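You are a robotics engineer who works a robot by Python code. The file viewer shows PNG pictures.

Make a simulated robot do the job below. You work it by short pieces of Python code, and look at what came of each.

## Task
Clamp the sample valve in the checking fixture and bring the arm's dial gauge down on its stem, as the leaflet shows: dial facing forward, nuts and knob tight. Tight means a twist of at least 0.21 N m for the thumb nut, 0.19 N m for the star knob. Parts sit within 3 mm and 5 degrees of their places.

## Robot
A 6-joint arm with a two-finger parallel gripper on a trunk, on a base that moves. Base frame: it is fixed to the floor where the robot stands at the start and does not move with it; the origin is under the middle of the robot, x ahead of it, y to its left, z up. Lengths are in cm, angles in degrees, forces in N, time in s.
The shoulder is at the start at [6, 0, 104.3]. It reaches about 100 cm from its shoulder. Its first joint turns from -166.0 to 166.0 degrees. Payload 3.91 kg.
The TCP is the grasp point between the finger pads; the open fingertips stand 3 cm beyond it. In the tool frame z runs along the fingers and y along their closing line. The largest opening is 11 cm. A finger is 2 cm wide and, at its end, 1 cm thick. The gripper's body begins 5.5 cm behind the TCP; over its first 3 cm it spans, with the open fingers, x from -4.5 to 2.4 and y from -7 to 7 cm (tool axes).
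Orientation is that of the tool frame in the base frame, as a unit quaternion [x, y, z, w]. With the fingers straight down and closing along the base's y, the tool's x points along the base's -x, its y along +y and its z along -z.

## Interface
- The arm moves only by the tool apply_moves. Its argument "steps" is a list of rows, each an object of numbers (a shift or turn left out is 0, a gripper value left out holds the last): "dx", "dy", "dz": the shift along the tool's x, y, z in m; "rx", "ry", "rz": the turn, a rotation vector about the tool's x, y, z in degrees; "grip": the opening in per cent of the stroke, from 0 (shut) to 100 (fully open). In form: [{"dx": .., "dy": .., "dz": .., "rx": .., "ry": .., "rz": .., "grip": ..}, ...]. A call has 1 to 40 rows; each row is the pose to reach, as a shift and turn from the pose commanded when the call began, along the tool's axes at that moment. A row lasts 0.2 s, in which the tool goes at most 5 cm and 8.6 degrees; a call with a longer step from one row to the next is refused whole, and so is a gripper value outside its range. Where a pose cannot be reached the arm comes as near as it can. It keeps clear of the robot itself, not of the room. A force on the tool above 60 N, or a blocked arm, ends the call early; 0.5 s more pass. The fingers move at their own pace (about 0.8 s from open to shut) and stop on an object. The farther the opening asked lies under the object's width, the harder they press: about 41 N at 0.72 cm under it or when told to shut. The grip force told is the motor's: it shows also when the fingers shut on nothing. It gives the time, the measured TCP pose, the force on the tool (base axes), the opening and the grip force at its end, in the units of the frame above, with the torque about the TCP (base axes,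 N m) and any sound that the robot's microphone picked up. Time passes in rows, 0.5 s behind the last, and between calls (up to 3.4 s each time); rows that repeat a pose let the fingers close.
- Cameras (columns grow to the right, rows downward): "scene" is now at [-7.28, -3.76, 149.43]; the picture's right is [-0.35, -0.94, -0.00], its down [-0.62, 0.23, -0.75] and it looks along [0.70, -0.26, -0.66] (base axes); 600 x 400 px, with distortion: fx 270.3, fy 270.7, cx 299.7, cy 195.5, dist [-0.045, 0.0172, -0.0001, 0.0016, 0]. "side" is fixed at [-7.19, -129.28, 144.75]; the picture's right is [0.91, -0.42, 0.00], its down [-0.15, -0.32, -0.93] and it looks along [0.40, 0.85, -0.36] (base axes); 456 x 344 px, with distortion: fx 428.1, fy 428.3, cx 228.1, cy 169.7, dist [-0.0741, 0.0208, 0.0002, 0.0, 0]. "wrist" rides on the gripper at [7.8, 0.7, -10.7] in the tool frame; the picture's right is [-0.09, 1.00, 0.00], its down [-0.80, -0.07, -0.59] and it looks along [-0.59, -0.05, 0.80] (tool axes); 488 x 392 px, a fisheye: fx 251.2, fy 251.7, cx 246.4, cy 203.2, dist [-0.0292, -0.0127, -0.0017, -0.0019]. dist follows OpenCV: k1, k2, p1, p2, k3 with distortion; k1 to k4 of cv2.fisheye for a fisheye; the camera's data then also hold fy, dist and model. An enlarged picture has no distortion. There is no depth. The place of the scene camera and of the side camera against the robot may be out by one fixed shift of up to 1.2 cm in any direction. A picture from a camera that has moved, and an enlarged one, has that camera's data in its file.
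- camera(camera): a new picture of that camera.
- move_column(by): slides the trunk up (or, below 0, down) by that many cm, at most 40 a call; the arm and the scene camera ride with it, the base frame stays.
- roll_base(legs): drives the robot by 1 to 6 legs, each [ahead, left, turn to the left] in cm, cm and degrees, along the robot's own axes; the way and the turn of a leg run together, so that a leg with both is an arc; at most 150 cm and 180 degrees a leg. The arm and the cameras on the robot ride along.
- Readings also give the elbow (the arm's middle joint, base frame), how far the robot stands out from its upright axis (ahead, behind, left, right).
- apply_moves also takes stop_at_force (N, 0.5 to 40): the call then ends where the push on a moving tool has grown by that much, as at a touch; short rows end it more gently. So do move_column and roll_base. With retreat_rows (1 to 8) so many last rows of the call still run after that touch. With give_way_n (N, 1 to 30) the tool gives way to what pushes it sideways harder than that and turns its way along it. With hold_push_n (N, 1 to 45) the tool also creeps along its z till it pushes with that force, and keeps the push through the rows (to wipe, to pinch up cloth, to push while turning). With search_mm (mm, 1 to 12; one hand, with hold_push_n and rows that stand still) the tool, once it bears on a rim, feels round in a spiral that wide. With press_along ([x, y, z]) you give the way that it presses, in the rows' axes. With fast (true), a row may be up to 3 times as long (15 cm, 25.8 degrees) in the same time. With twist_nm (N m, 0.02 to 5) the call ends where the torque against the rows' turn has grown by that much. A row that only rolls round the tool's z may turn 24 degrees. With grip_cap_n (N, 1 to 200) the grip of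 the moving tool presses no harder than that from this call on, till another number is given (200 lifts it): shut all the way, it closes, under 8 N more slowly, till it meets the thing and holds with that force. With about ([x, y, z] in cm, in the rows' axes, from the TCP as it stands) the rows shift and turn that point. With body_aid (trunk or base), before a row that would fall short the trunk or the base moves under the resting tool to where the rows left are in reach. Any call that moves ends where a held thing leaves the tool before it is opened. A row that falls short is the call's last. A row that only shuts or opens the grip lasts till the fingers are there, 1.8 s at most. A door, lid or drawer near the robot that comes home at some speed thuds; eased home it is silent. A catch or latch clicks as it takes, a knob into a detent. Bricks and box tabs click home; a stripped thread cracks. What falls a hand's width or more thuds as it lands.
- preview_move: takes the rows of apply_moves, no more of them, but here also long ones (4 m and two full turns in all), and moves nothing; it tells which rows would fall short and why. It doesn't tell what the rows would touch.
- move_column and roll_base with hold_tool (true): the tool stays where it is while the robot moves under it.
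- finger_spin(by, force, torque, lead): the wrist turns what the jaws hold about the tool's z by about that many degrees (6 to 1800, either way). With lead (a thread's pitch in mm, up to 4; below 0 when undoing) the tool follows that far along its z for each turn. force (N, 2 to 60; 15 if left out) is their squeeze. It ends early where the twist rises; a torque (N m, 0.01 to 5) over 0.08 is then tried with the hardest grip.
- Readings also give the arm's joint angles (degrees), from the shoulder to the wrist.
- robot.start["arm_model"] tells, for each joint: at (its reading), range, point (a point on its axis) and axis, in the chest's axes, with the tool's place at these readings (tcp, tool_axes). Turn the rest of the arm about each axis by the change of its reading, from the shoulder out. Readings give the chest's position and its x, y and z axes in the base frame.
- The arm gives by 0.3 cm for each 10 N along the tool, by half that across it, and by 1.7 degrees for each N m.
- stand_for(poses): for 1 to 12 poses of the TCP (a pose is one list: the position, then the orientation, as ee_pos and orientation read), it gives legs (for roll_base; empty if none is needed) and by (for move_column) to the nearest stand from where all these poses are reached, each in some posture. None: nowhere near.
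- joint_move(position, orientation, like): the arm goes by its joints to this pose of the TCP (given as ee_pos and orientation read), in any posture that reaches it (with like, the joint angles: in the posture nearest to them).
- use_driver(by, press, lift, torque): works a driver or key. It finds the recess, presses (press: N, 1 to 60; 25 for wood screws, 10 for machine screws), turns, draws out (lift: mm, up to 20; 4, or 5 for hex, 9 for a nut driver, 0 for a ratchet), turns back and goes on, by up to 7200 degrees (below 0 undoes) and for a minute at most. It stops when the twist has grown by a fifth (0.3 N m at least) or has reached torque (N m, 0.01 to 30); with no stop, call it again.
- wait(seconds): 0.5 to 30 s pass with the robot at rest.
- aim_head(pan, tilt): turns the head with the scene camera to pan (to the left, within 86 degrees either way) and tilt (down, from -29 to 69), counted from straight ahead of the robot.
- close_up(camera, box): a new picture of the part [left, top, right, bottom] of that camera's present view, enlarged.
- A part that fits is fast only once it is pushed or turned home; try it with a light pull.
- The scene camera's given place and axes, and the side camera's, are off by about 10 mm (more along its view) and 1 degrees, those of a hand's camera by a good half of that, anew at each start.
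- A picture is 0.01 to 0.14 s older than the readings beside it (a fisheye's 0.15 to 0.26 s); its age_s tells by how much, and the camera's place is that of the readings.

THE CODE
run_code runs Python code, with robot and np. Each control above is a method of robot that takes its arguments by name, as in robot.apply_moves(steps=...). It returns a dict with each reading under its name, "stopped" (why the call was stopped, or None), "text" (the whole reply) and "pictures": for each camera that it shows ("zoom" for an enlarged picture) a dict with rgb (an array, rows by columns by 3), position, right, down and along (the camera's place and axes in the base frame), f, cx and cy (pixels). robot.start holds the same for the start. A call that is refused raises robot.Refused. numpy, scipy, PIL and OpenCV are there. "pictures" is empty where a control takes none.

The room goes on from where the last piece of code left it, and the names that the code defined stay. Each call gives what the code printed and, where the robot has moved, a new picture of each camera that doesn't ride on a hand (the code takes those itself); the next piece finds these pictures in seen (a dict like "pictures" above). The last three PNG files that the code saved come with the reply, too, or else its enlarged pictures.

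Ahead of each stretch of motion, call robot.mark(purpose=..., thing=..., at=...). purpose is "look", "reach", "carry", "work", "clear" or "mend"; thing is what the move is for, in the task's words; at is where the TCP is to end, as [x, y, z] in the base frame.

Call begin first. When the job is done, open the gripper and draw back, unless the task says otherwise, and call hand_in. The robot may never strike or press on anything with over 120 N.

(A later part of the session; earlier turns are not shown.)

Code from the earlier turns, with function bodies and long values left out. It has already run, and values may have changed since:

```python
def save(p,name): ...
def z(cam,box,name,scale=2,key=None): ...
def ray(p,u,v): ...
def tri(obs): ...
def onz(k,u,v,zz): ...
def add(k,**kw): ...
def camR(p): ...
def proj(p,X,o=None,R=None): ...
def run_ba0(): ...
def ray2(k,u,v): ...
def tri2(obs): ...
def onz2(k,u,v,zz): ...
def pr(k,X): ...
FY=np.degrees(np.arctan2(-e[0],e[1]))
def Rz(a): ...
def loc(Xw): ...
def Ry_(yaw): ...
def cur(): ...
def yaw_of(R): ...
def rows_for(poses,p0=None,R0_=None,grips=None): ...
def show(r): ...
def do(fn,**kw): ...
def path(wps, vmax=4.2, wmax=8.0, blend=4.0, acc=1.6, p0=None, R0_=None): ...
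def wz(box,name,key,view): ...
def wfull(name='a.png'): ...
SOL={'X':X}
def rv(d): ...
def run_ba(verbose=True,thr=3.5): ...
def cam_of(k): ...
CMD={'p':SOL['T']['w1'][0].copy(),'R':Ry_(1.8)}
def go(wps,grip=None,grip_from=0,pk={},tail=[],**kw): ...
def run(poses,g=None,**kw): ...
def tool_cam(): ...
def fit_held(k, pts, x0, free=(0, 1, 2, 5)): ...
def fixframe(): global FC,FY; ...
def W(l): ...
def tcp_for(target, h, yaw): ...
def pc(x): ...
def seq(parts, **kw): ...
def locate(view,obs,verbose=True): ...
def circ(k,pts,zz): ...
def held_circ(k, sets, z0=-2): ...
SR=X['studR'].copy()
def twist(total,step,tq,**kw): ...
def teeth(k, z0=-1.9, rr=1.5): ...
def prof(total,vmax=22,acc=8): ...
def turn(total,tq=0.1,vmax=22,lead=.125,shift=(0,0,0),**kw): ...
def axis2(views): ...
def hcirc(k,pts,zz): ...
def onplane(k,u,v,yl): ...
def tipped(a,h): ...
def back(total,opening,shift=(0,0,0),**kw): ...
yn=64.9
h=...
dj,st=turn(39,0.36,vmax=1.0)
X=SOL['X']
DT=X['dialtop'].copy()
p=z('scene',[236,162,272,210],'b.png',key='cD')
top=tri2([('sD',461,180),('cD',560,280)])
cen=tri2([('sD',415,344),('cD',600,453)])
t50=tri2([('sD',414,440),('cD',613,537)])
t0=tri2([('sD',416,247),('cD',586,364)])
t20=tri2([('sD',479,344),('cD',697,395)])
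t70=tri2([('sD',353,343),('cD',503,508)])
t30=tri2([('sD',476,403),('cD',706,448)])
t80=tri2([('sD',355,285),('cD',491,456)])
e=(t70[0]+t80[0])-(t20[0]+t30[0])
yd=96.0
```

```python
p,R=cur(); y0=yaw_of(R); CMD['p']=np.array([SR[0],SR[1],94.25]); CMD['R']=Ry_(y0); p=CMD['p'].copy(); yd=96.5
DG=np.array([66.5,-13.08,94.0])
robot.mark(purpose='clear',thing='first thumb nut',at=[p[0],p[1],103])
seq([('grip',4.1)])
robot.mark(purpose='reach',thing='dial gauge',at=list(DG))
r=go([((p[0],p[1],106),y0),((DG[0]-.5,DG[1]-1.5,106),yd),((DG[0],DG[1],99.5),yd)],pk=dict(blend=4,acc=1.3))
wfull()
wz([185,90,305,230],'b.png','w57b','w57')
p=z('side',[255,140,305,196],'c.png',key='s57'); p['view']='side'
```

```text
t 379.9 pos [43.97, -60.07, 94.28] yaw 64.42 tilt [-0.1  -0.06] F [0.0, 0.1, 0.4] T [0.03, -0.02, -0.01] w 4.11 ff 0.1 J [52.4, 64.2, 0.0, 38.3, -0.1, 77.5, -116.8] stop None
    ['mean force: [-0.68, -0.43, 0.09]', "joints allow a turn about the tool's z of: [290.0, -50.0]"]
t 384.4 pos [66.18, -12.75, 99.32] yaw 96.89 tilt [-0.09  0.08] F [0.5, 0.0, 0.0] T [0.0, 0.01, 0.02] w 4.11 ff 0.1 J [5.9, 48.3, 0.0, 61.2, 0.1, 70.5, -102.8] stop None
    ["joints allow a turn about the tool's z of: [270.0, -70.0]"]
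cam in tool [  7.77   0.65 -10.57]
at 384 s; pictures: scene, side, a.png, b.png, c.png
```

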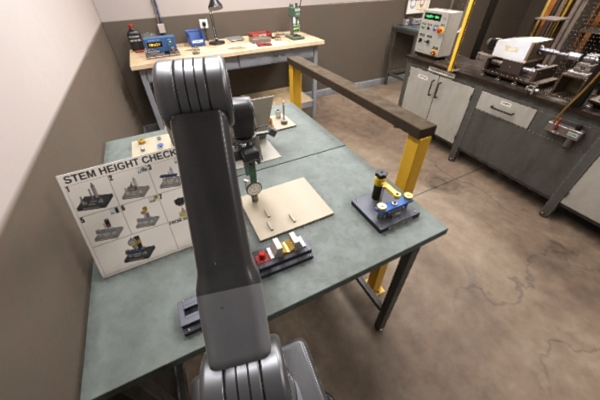

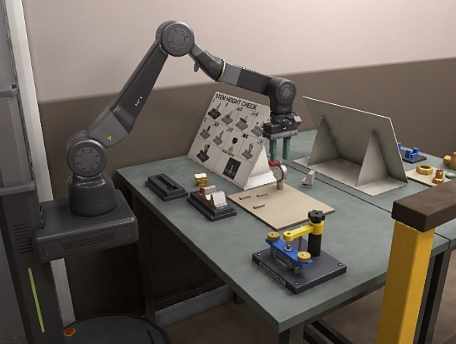

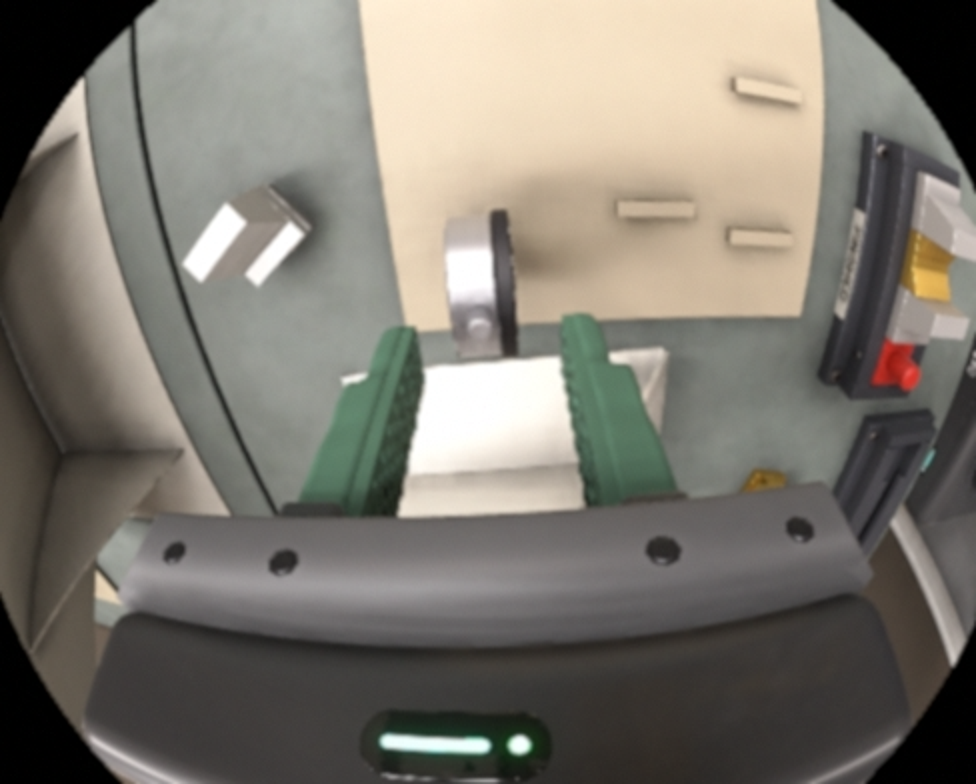

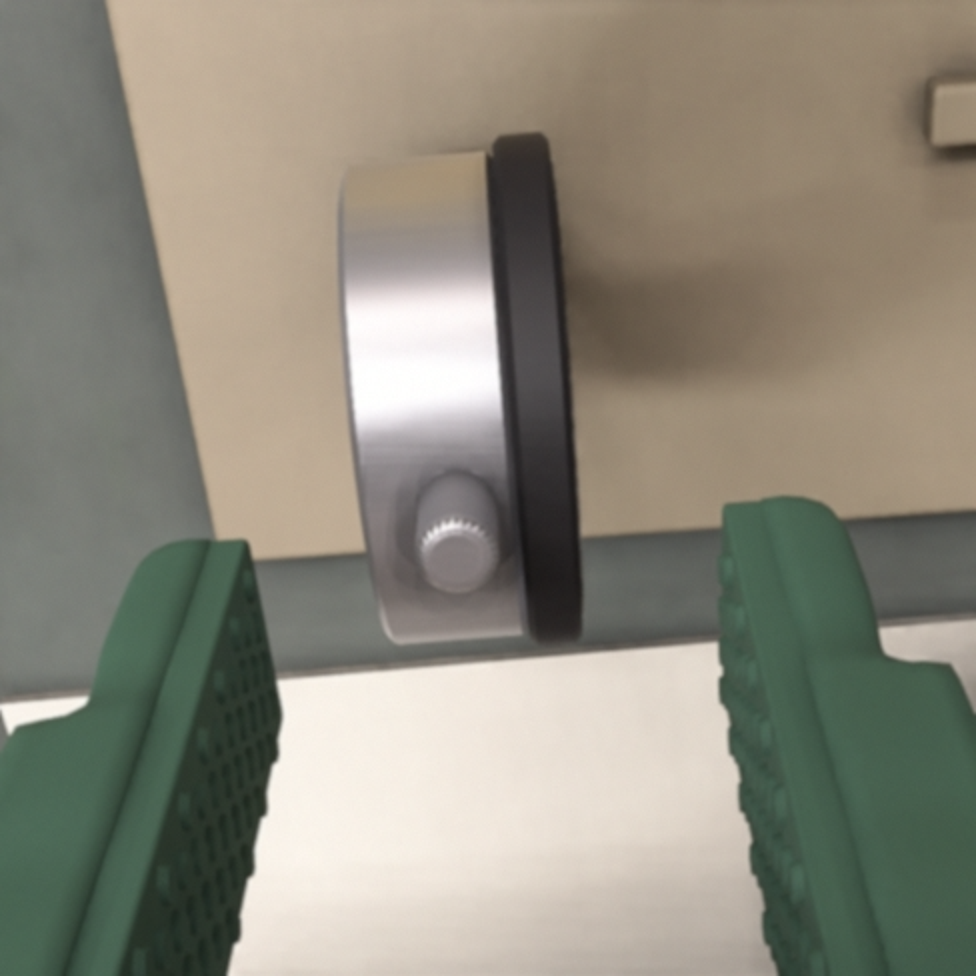

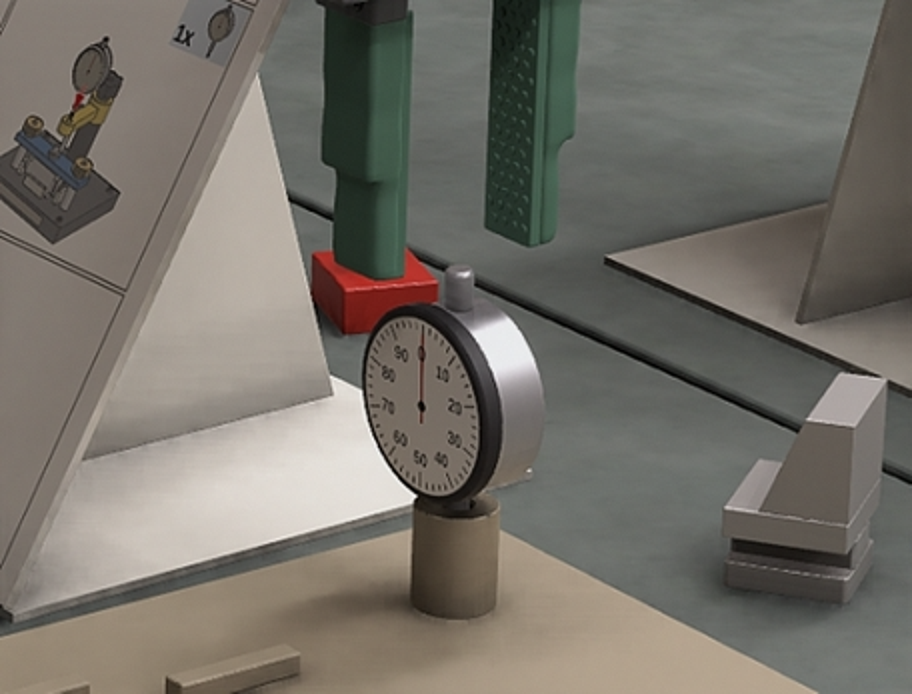

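```python
zt=DT[2]-99.4
print(hcirc('w57b',[(456,565)],zt),hcirc('w57b',[(342,168),(550,133)],-8.0),hcirc('w57b',[(386,640),(582,635)],-6.0))
top_h=hcirc('w57b',[(456,565)],zt)[0]
mid=(hcirc('w57b',[(342,168),(550,133)],-8.0)[:,1].mean()+hcirc('w57b',[(386,640),(582,635)],-6.0)[:,1].mean())/2
print(top_h,mid)
d=Rz(96.8)@np.array([top_h[0],mid,0]); print(d)
CMD['p']=np.array([DG[0],DG[1],99.4])-d
r=go([((DG[0],DG[1],97.5),yd),(DG,yd)],pk=dict(vmax=1.8,acc=.7),tail=[0],grip_cap_n=15)
wz([185,110,305,260],'b.png','w58b','w58')
p=z('side',[255,140,305,196],'c.png',key='s58'); p['view']='side'
```

```text
[[-0.21 -0.35]] [[-2.81 -1.46]
 [-2.98  0.81]] [[ 1.93 -1.45]
 [ 2.04  0.81]]
[-0.21 -0.35] -0.3217167320168265
[ 0.34 -0.17  0.  ]
t 387.7 pos [66.59, -12.92, 94.02] yaw 96.81 tilt [0.32 0.02] F [3.1, -1.1, -0.7] T [-0.04, -0.13, 0.02] w 2.19 ff 12.1 J [6.0, 52.2, 0.0, 63.3, 0.0, 64.2, -102.9] stop None
    ["joints allow a turn about the tool's z of: [270.0, -70.0]"]
at 388 s; pictures: scene, side, b.png, c.png
```

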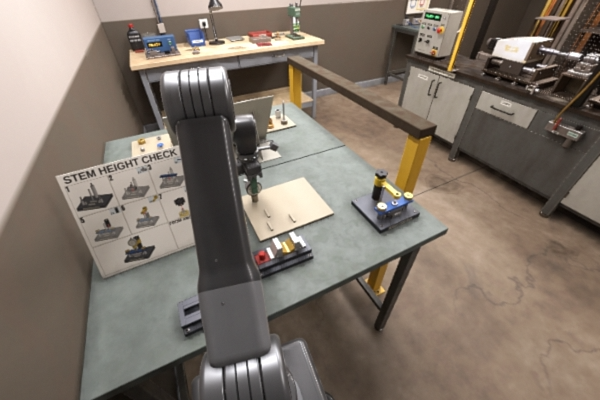

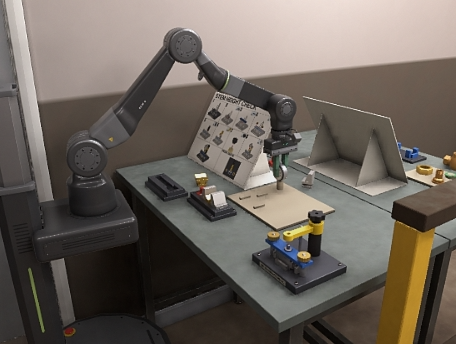

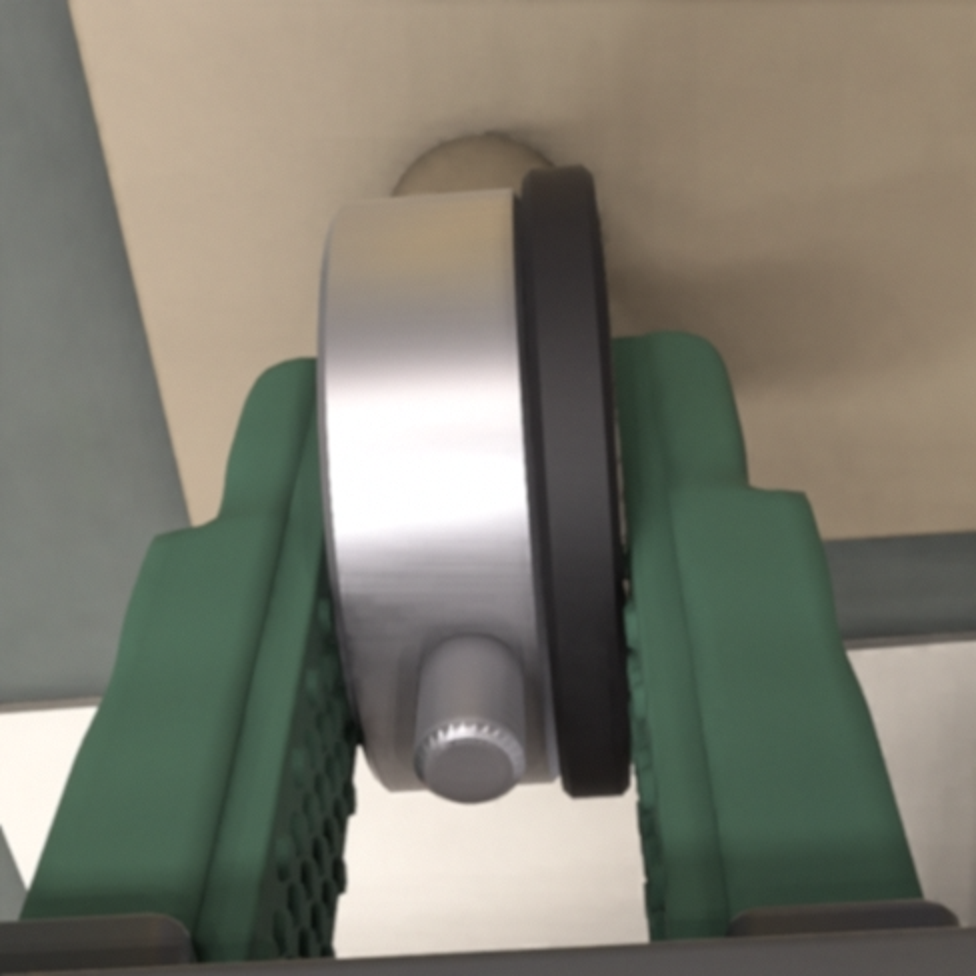

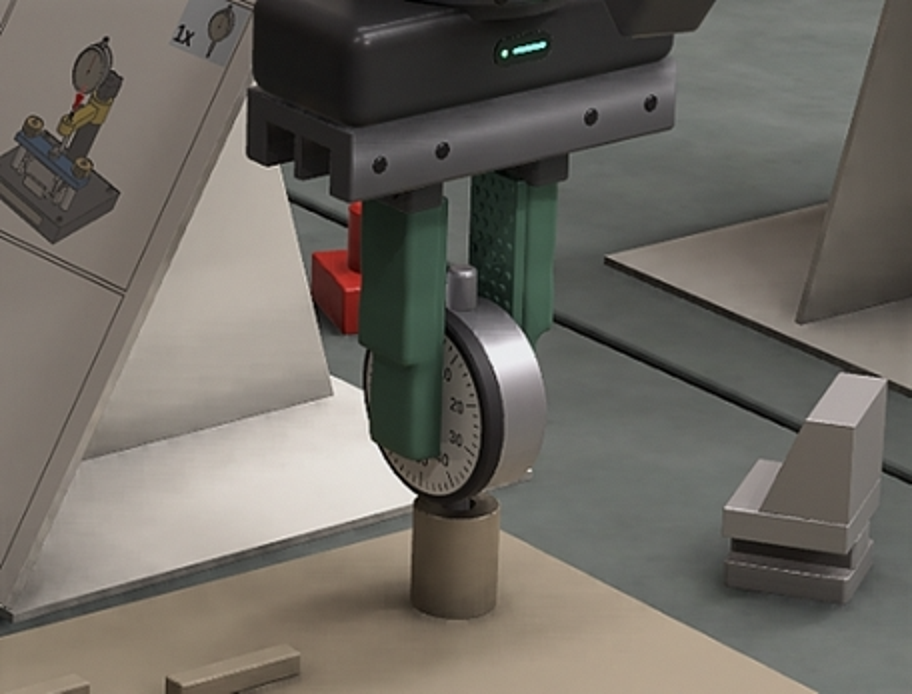

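```python
HOLE=tri2([('s52',183,463),('c52',852,567)])[0]; print('arm hole',loc(HOLE))
robot.mark(purpose='carry',thing='dial gauge',at=[HOLE[0],HOLE[1],100.3])
p1=CMD['p']+[.06,0,0]
r=run([(p1+[0,0,h],Ry_(yd)) for h in [.15,.45,.9,1.4,1.9,2.4,2.9,3.4,3.9,4.4]],stop_at_force=8)
p=z('side',[255,135,305,196],'c.png',key='s59'); p['view']='side'
```

```text
arm hole [0.1  0.15 8.37]
t 390.1 pos [66.54, -12.8, 98.33] yaw 96.90 tilt [-0.14 -0.33] F [-0.6, 1.1, -1.0] T [-0.02, -0.03, -0.02] w 2.19 ff 12.7 J [5.9, 49.3, 0.0, 61.2, -0.3, 69.4, -102.6] stop None
    ["joints allow a turn about the tool's z of: [270.0, -70.0]"]
at 390 s; pictures: scene, side, c.png
```

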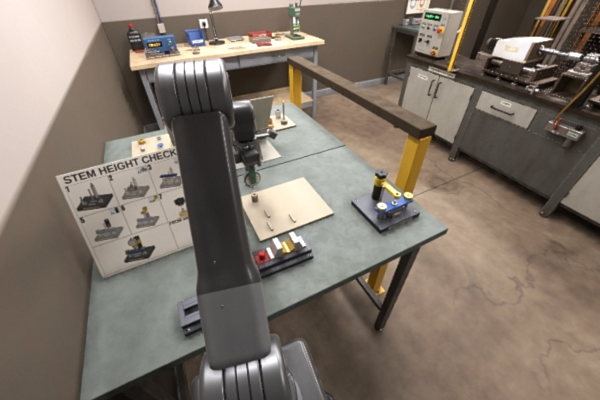

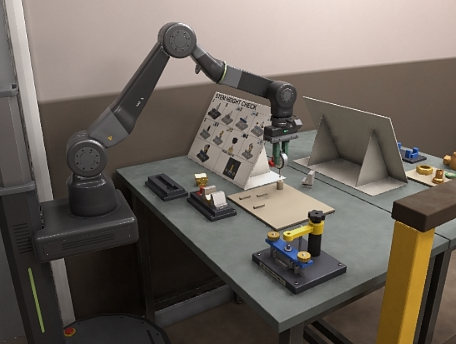

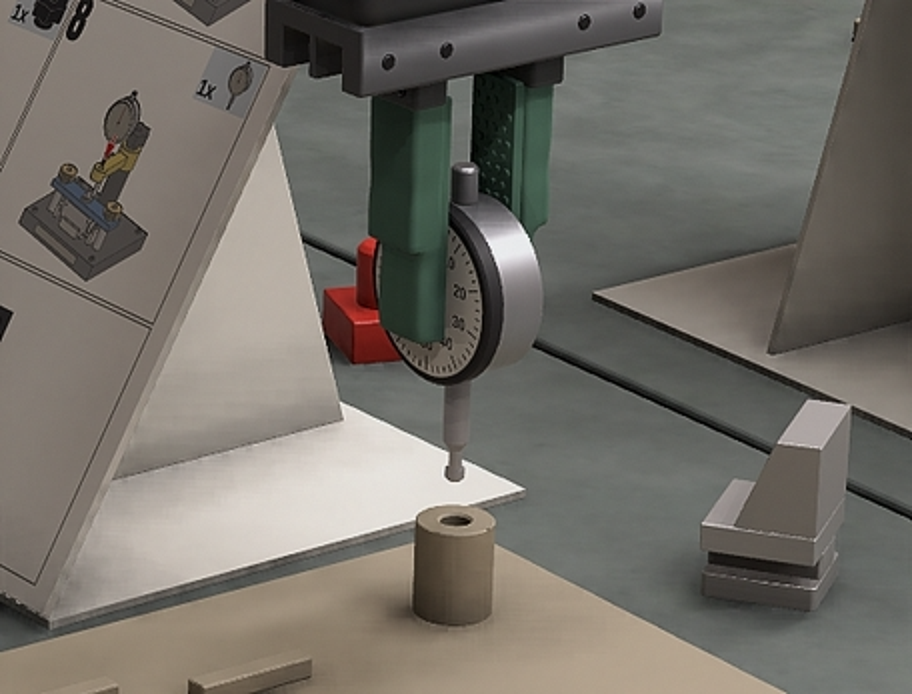

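```python
yd2=FY+90
H=W([0.05,0.08,8.37]); tgt=H+[-.08,0,8.3+.55]; print(tgt)
p=CMD['p']
r=go([((p[0]-.5,p[1]-2,108.5),yd),((tgt[0],tgt[1]+.5,108),yd2),(tgt,yd2)],pk=dict(blend=5,acc=1.2))
p=z('side',[268,190,312,245],'a.png',key='s60'); p['view']='side'
p=z('scene',[382,160,418,205],'b.png',key='c60'); p['view']='scene1'
wz([130,20,350,260],'c.png','w60a','w60')
```

```text
[ 43.22 -54.62 103.93]
t 394.3 pos [43.44, -54.69, 104.06] yaw 97.38 tilt [-0.17  0.15] F [0.1, 0.5, -1.5] T [0.02, 0.01, 0.02] w 2.19 ff 12.1 J [49.9, 52.0, 0.0, 46.1, -0.1, 81.8, -147.3] stop None
    ["joints allow a turn about the tool's z of: [320.0, -20.0]"]
at 394 s; pictures: scene, side, a.png, b.png, c.png
```

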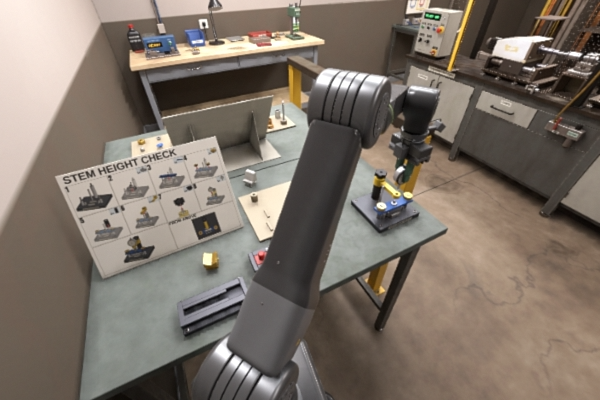

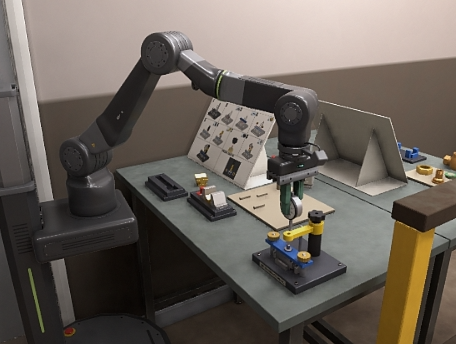

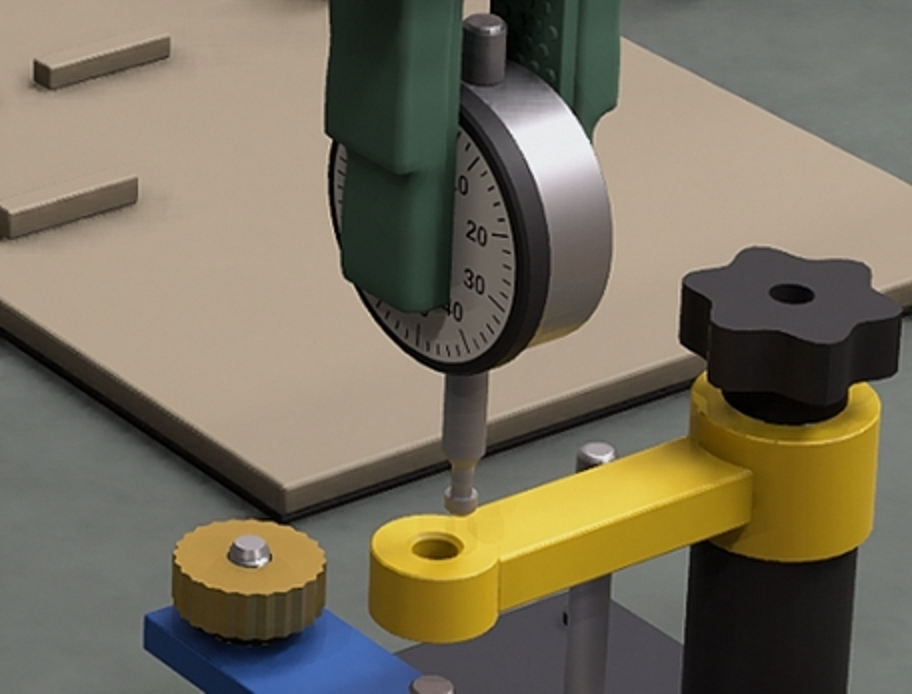

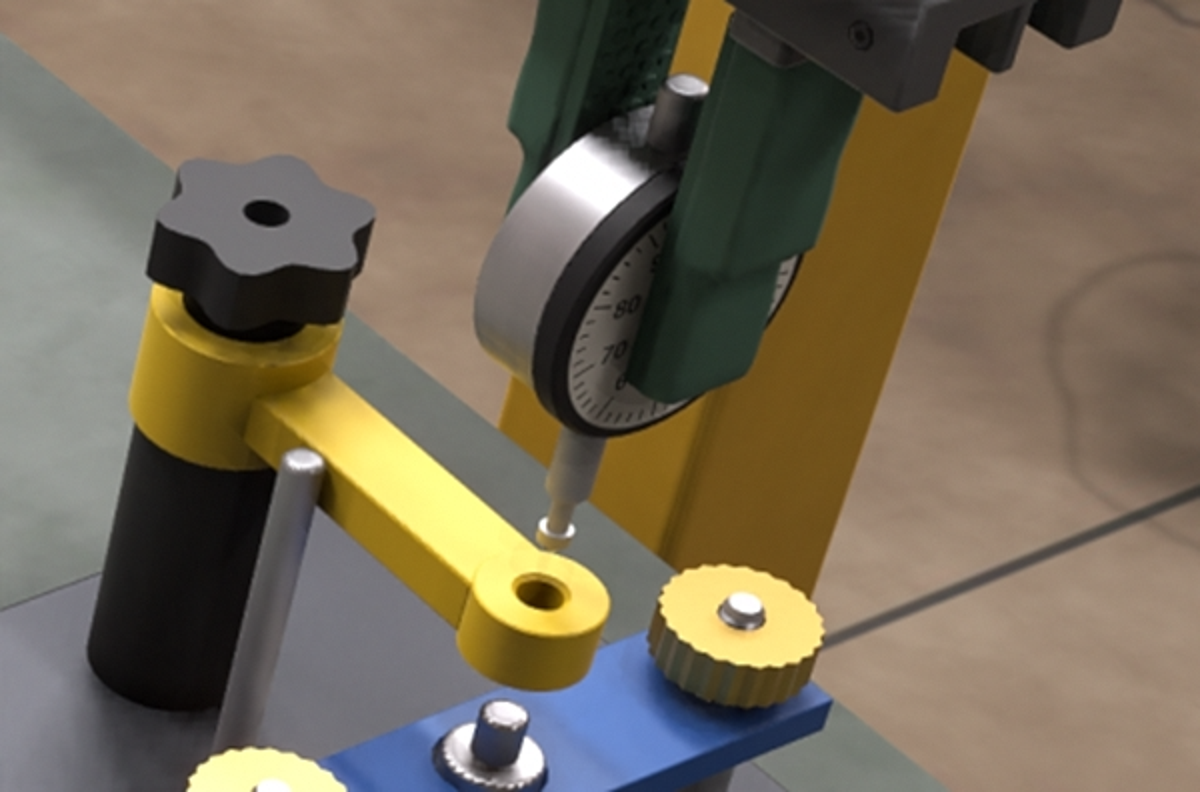

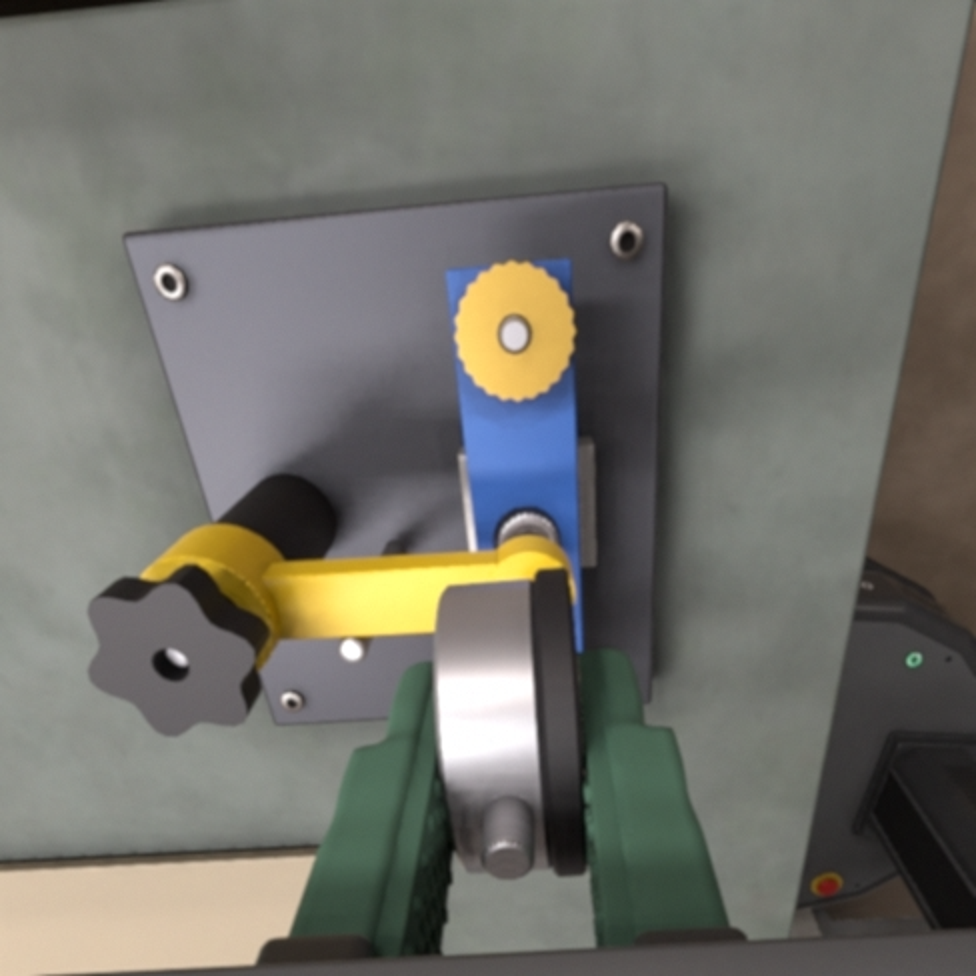

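```python
hole=tri2([('s60',437,545),('c60',540,592)]); tip=tri2([('s60',461,498),('c60',556,530)]); top=tri2([('s60',485,22),('c60',686,85)])
print(loc(hole[0]),hole[1],loc(tip[0]),tip[1],loc(top[0]),top[1])
st=axis2([('s60',(443,440),(486,442)),('c60',(547,480),(592,488))]); print(st, st[0]-hole[0][:2], tip[0]-hole[0])
stem=tri2([('s60',433,686),('c60',505,714)]); print('valve stem',loc(stem[0]))
```

```text
[0.12 0.15 8.39] [0.0, 0.0] [ 0.4  -0.17  9.47] [0.03, 0.03] [ 0.44 -0.18 19.1 ] [0.02, 0.02]
(array([ 43.69, -54.81]), [0.393, 0.384]) [ 0.32 -0.27] [ 0.32 -0.29  1.08]
valve stem [0.14 0.11 5.39]
at 394 s; pictures: none, as the robot has not moved
```

```python
dl=np.array([-.31,.28,0]); p1=CMD['p']+dl; yd2=FY+90-0.3
r=run([(p1-dl*.5-[0,0,.1],Ry_(yd2)),(p1-[0,0,.3],Ry_(yd2)),(p1-[0,0,.5],Ry_(yd2))])
p=z('side',[276,216,304,244],'a.png',key='s61'); p['view']='side'
p=z('scene',[388,180,408,202],'b.png',key='c61'); p['view']='scene1'
```

```text
t 395.2 pos [43.33, -54.37, 103.57] yaw 96.97 tilt [-0.16 -0.01] F [0.5, -0.2, -1.5] T [-0.01, 0.0, -0.01] w 2.19 ff 12.5 J [49.8, 51.5, 0.0, 47.7, -0.1, 80.7, -146.8] stop None
    ["joints allow a turn about the tool's z of: [320.0, -20.0]"]
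at 395 s; pictures: scene, side, a.png, b.png
```

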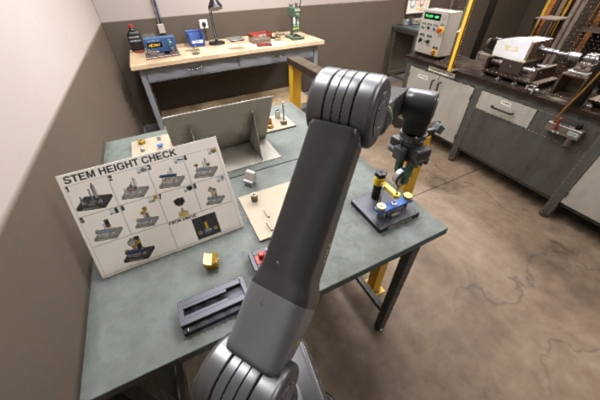

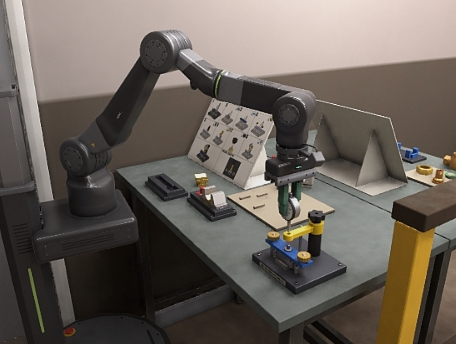

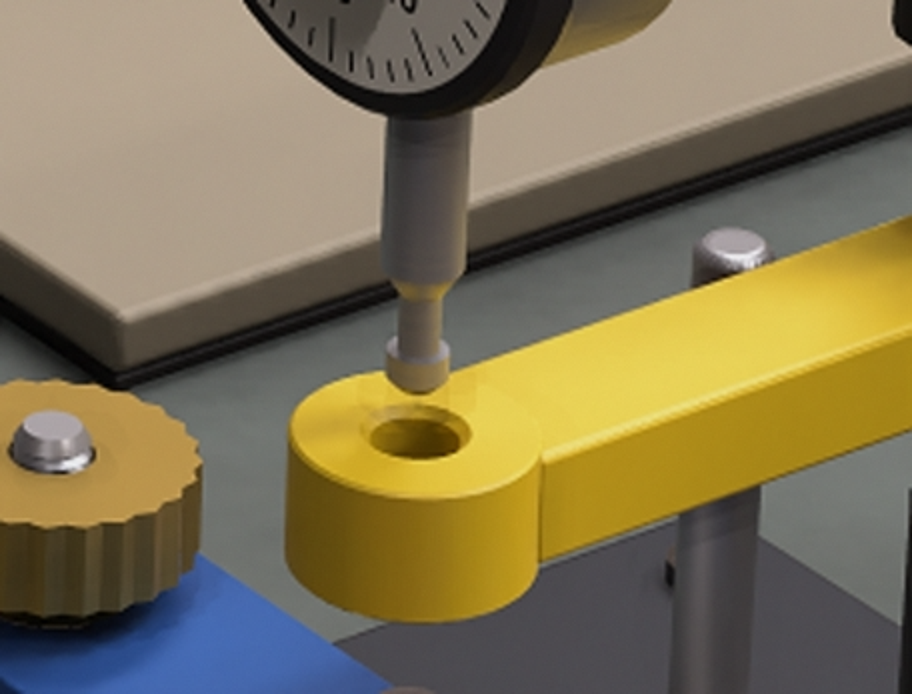

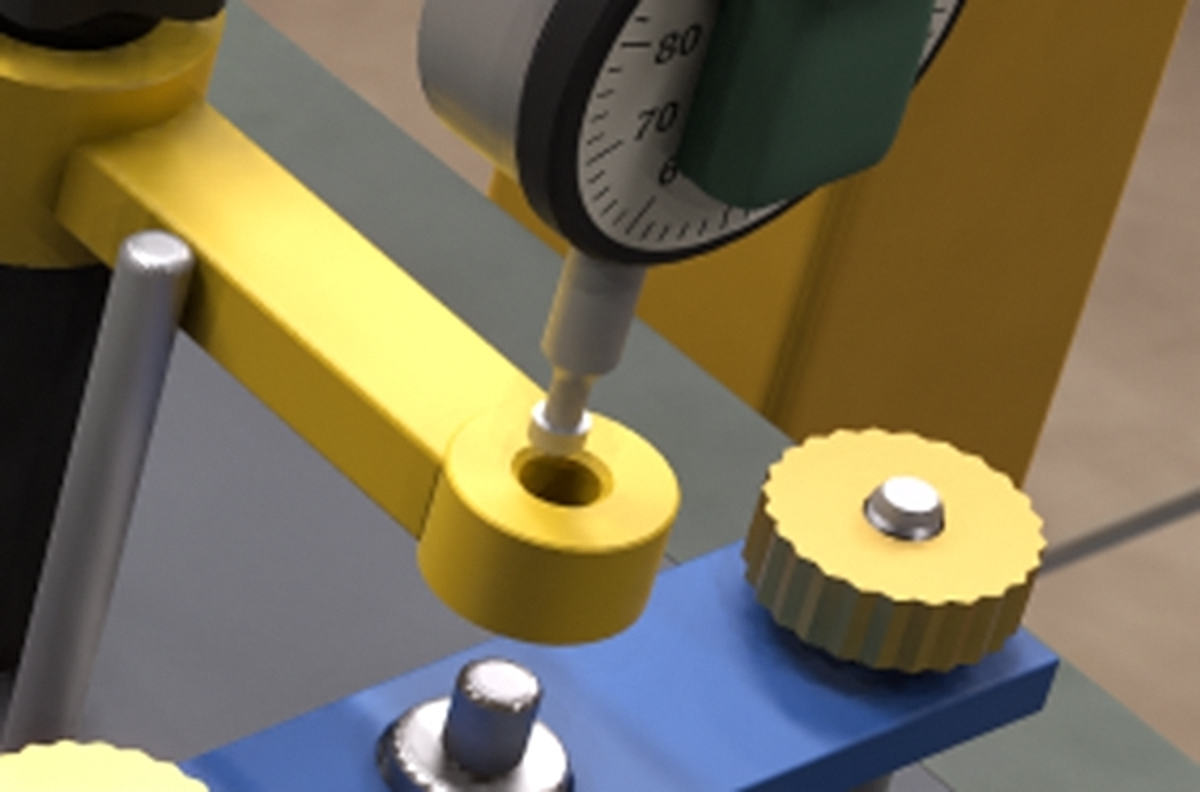

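```python
hole=tri2([('s61',415,432),('c61',562,474)])[0]
st=axis2([('s61',(381,255),(466,260)),('c61',(544,335),(625,350))])[0]; tp=axis2([('s61',(386,358),(450,360)),('c61',(530,422),(591,430))])[0]
print(st-hole[:2],tp-hole[:2]); off=((st+tp)/2-hole[:2])
if np.linalg.norm(off)<.3:
    p1=CMD['p']-np.r_[off*.85,0]
    hs_=[.05,.2,.45,.75,1.05,1.3,1.55,1.85,2.2,2.55,2.85,3.05,3.2,3.32,3.44,3.56,3.68]
    r=run([(p1-[0,0,h],Ry_(yd2)) for h in hs_],stop_at_force=5)
p=z('side',[272,212,308,256],'a.png',key='s62'); p['view']='side'
p=z('scene',[386,178,410,208],'b.png',key='c62'); p['view']='scene1'
```

```text
[0.09 0.15] [0.08 0.16]
t 399.1 pos [43.18, -54.47, 100.23] yaw 96.97 tilt [-0.25  0.07] F [-0.5, -1.2, -0.7] T [-0.08, 0.01, -0.01] w 2.19 ff 12.2 J [49.9, 53.3, 0.0, 49.9, -0.2, 76.8, -146.8] stop stopped in row 17: the force on the tool changed by as much as was asked; the commanded pose now lies on the row's line, as far along as the tool got
    ["joints allow a turn about the tool's z of: [320.0, -20.0]", "stopped in row 17: the force on the tool changed by as much as was asked; the commanded pose now lies on the row's line, as far along as the tool got"]
at 399 s; pictures: scene, side, a.png, b.png
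```

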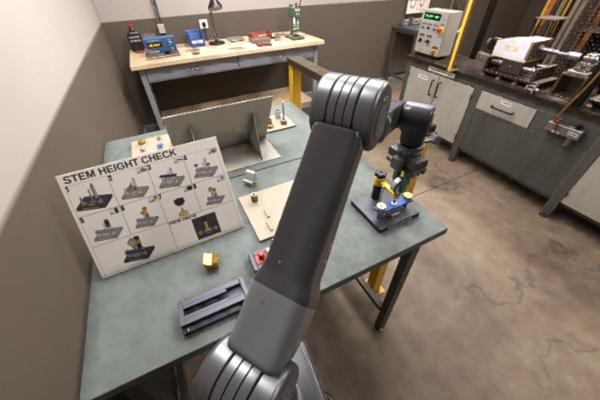

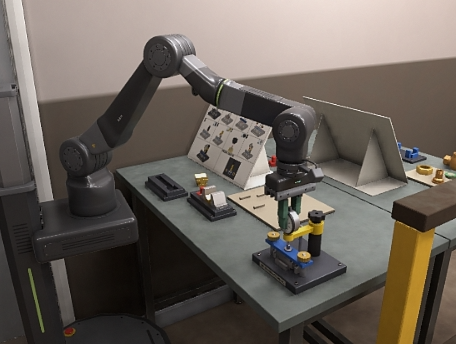

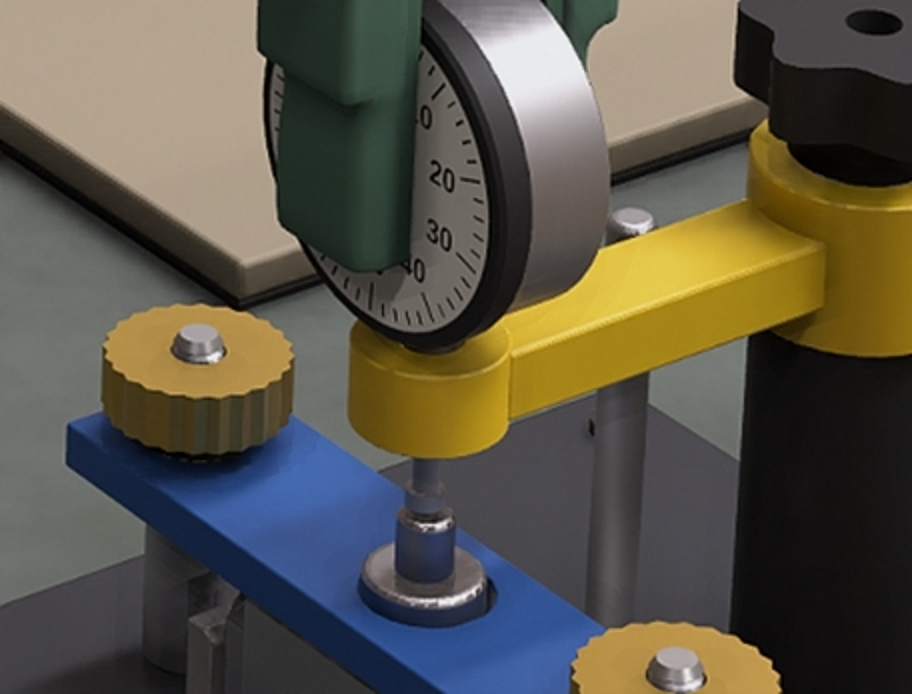

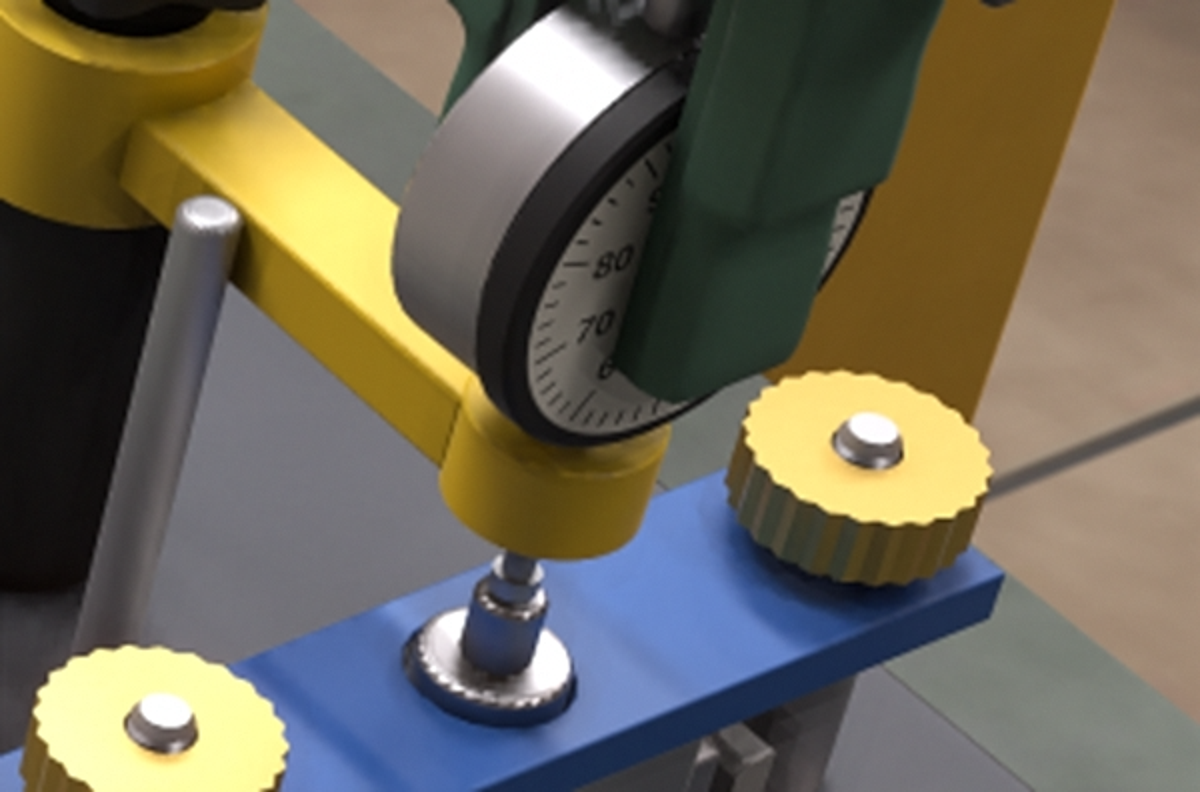

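```python
CMD['R']=Ry_(yd2); p=CMD['p'].copy()
robot.mark(purpose='clear',thing='dial gauge',at=[38,-46,115])
seq([('grip',4.6)])
r=go([((p[0],p[1],112),yd2),((38,-46,115),yd2)],pk=dict(blend=3,acc=1.0),grip=8,grip_from=.65)
p=z('side',[250,185,352,295],'a.png',key='s63'); p['view']='side'
p=z('scene',[348,160,428,236],'b.png',key='c63'); p['view']='scene1'
wfull('c.png')
```

```text
t 399.8 pos [43.14, -54.44, 100.23] yaw 96.97 tilt [-0.25  0.07] F [0.4, 0.7, 0.5] T [0.01, 0.05, 0.03] w 4.6 ff 0.1 J [49.9, 53.3, 0.0, 49.9, -0.2, 76.8, -146.8] stop None
    ['mean force: [-0.17, 0.23, 0.23]', "joints allow a turn about the tool's z of: [320.0, -20.0]"]
t 402.3 pos [37.76, -46.15, 115.06] yaw 96.97 tilt [-0.25  0.07] F [0.5, 0.3, 0.4] T [-0.01, 0.0, 0.01] w 8.01 ff 0.0 J [48.6, 33.8, 0.0, 59.7, -0.2, 86.6, -145.5] stop None
    ["joints allow a turn about the tool's z of: [310.0, -20.0]"]
cam in tool [  7.7    0.64 -10.69]
at 402 s; pictures: scene, side, a.png, b.png, c.png
```

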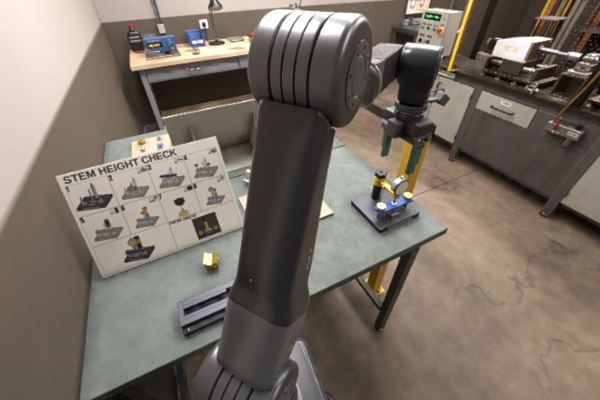

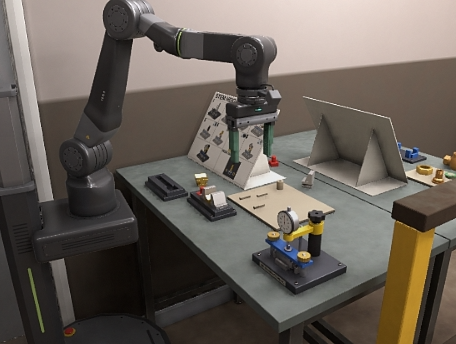

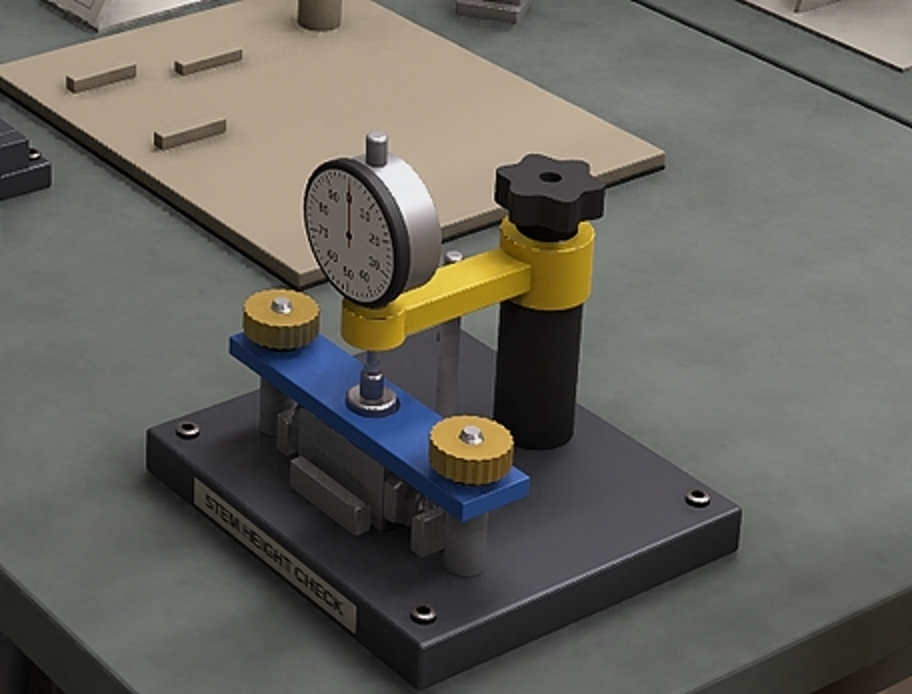

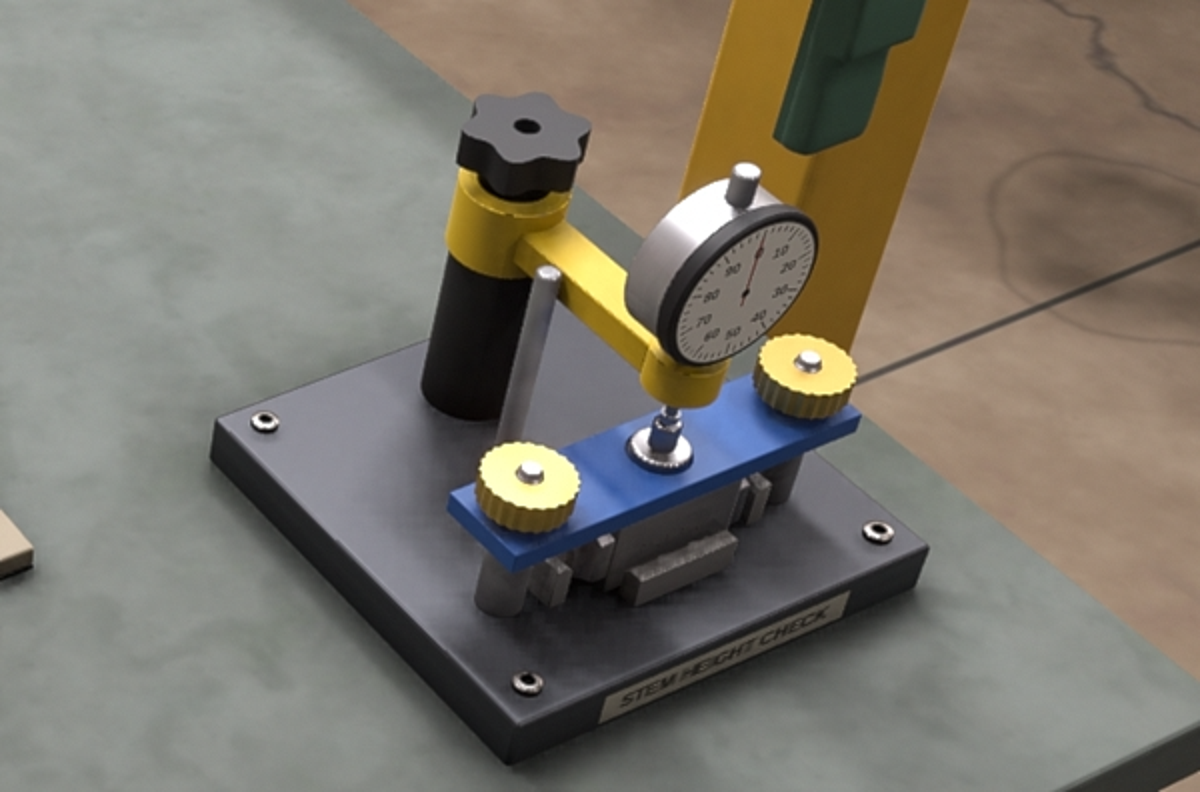

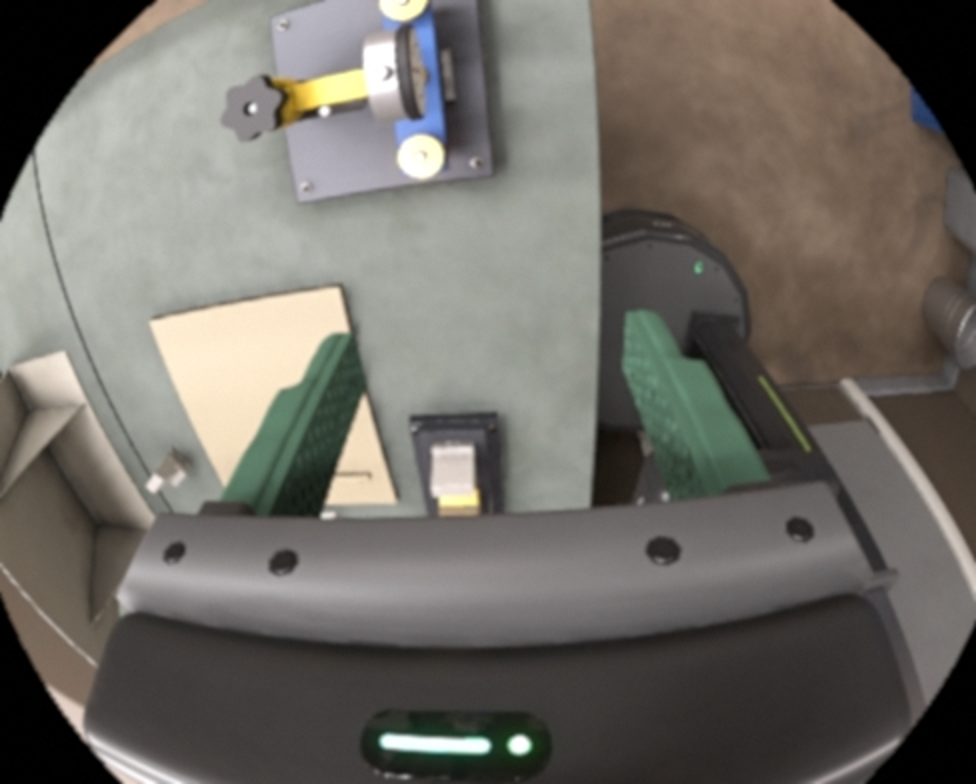

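```python
p=z('side',[270,200,310,256],'a.png',key='s64'); p['view']='side'
p=z('scene',[386,172,412,206],'b.png',key='c64'); p['view']='scene1'
p=z('scene',[110,205,230,270],'c.png')
```

```text
at 402 s; pictures: a.png, b.png, c.png
```

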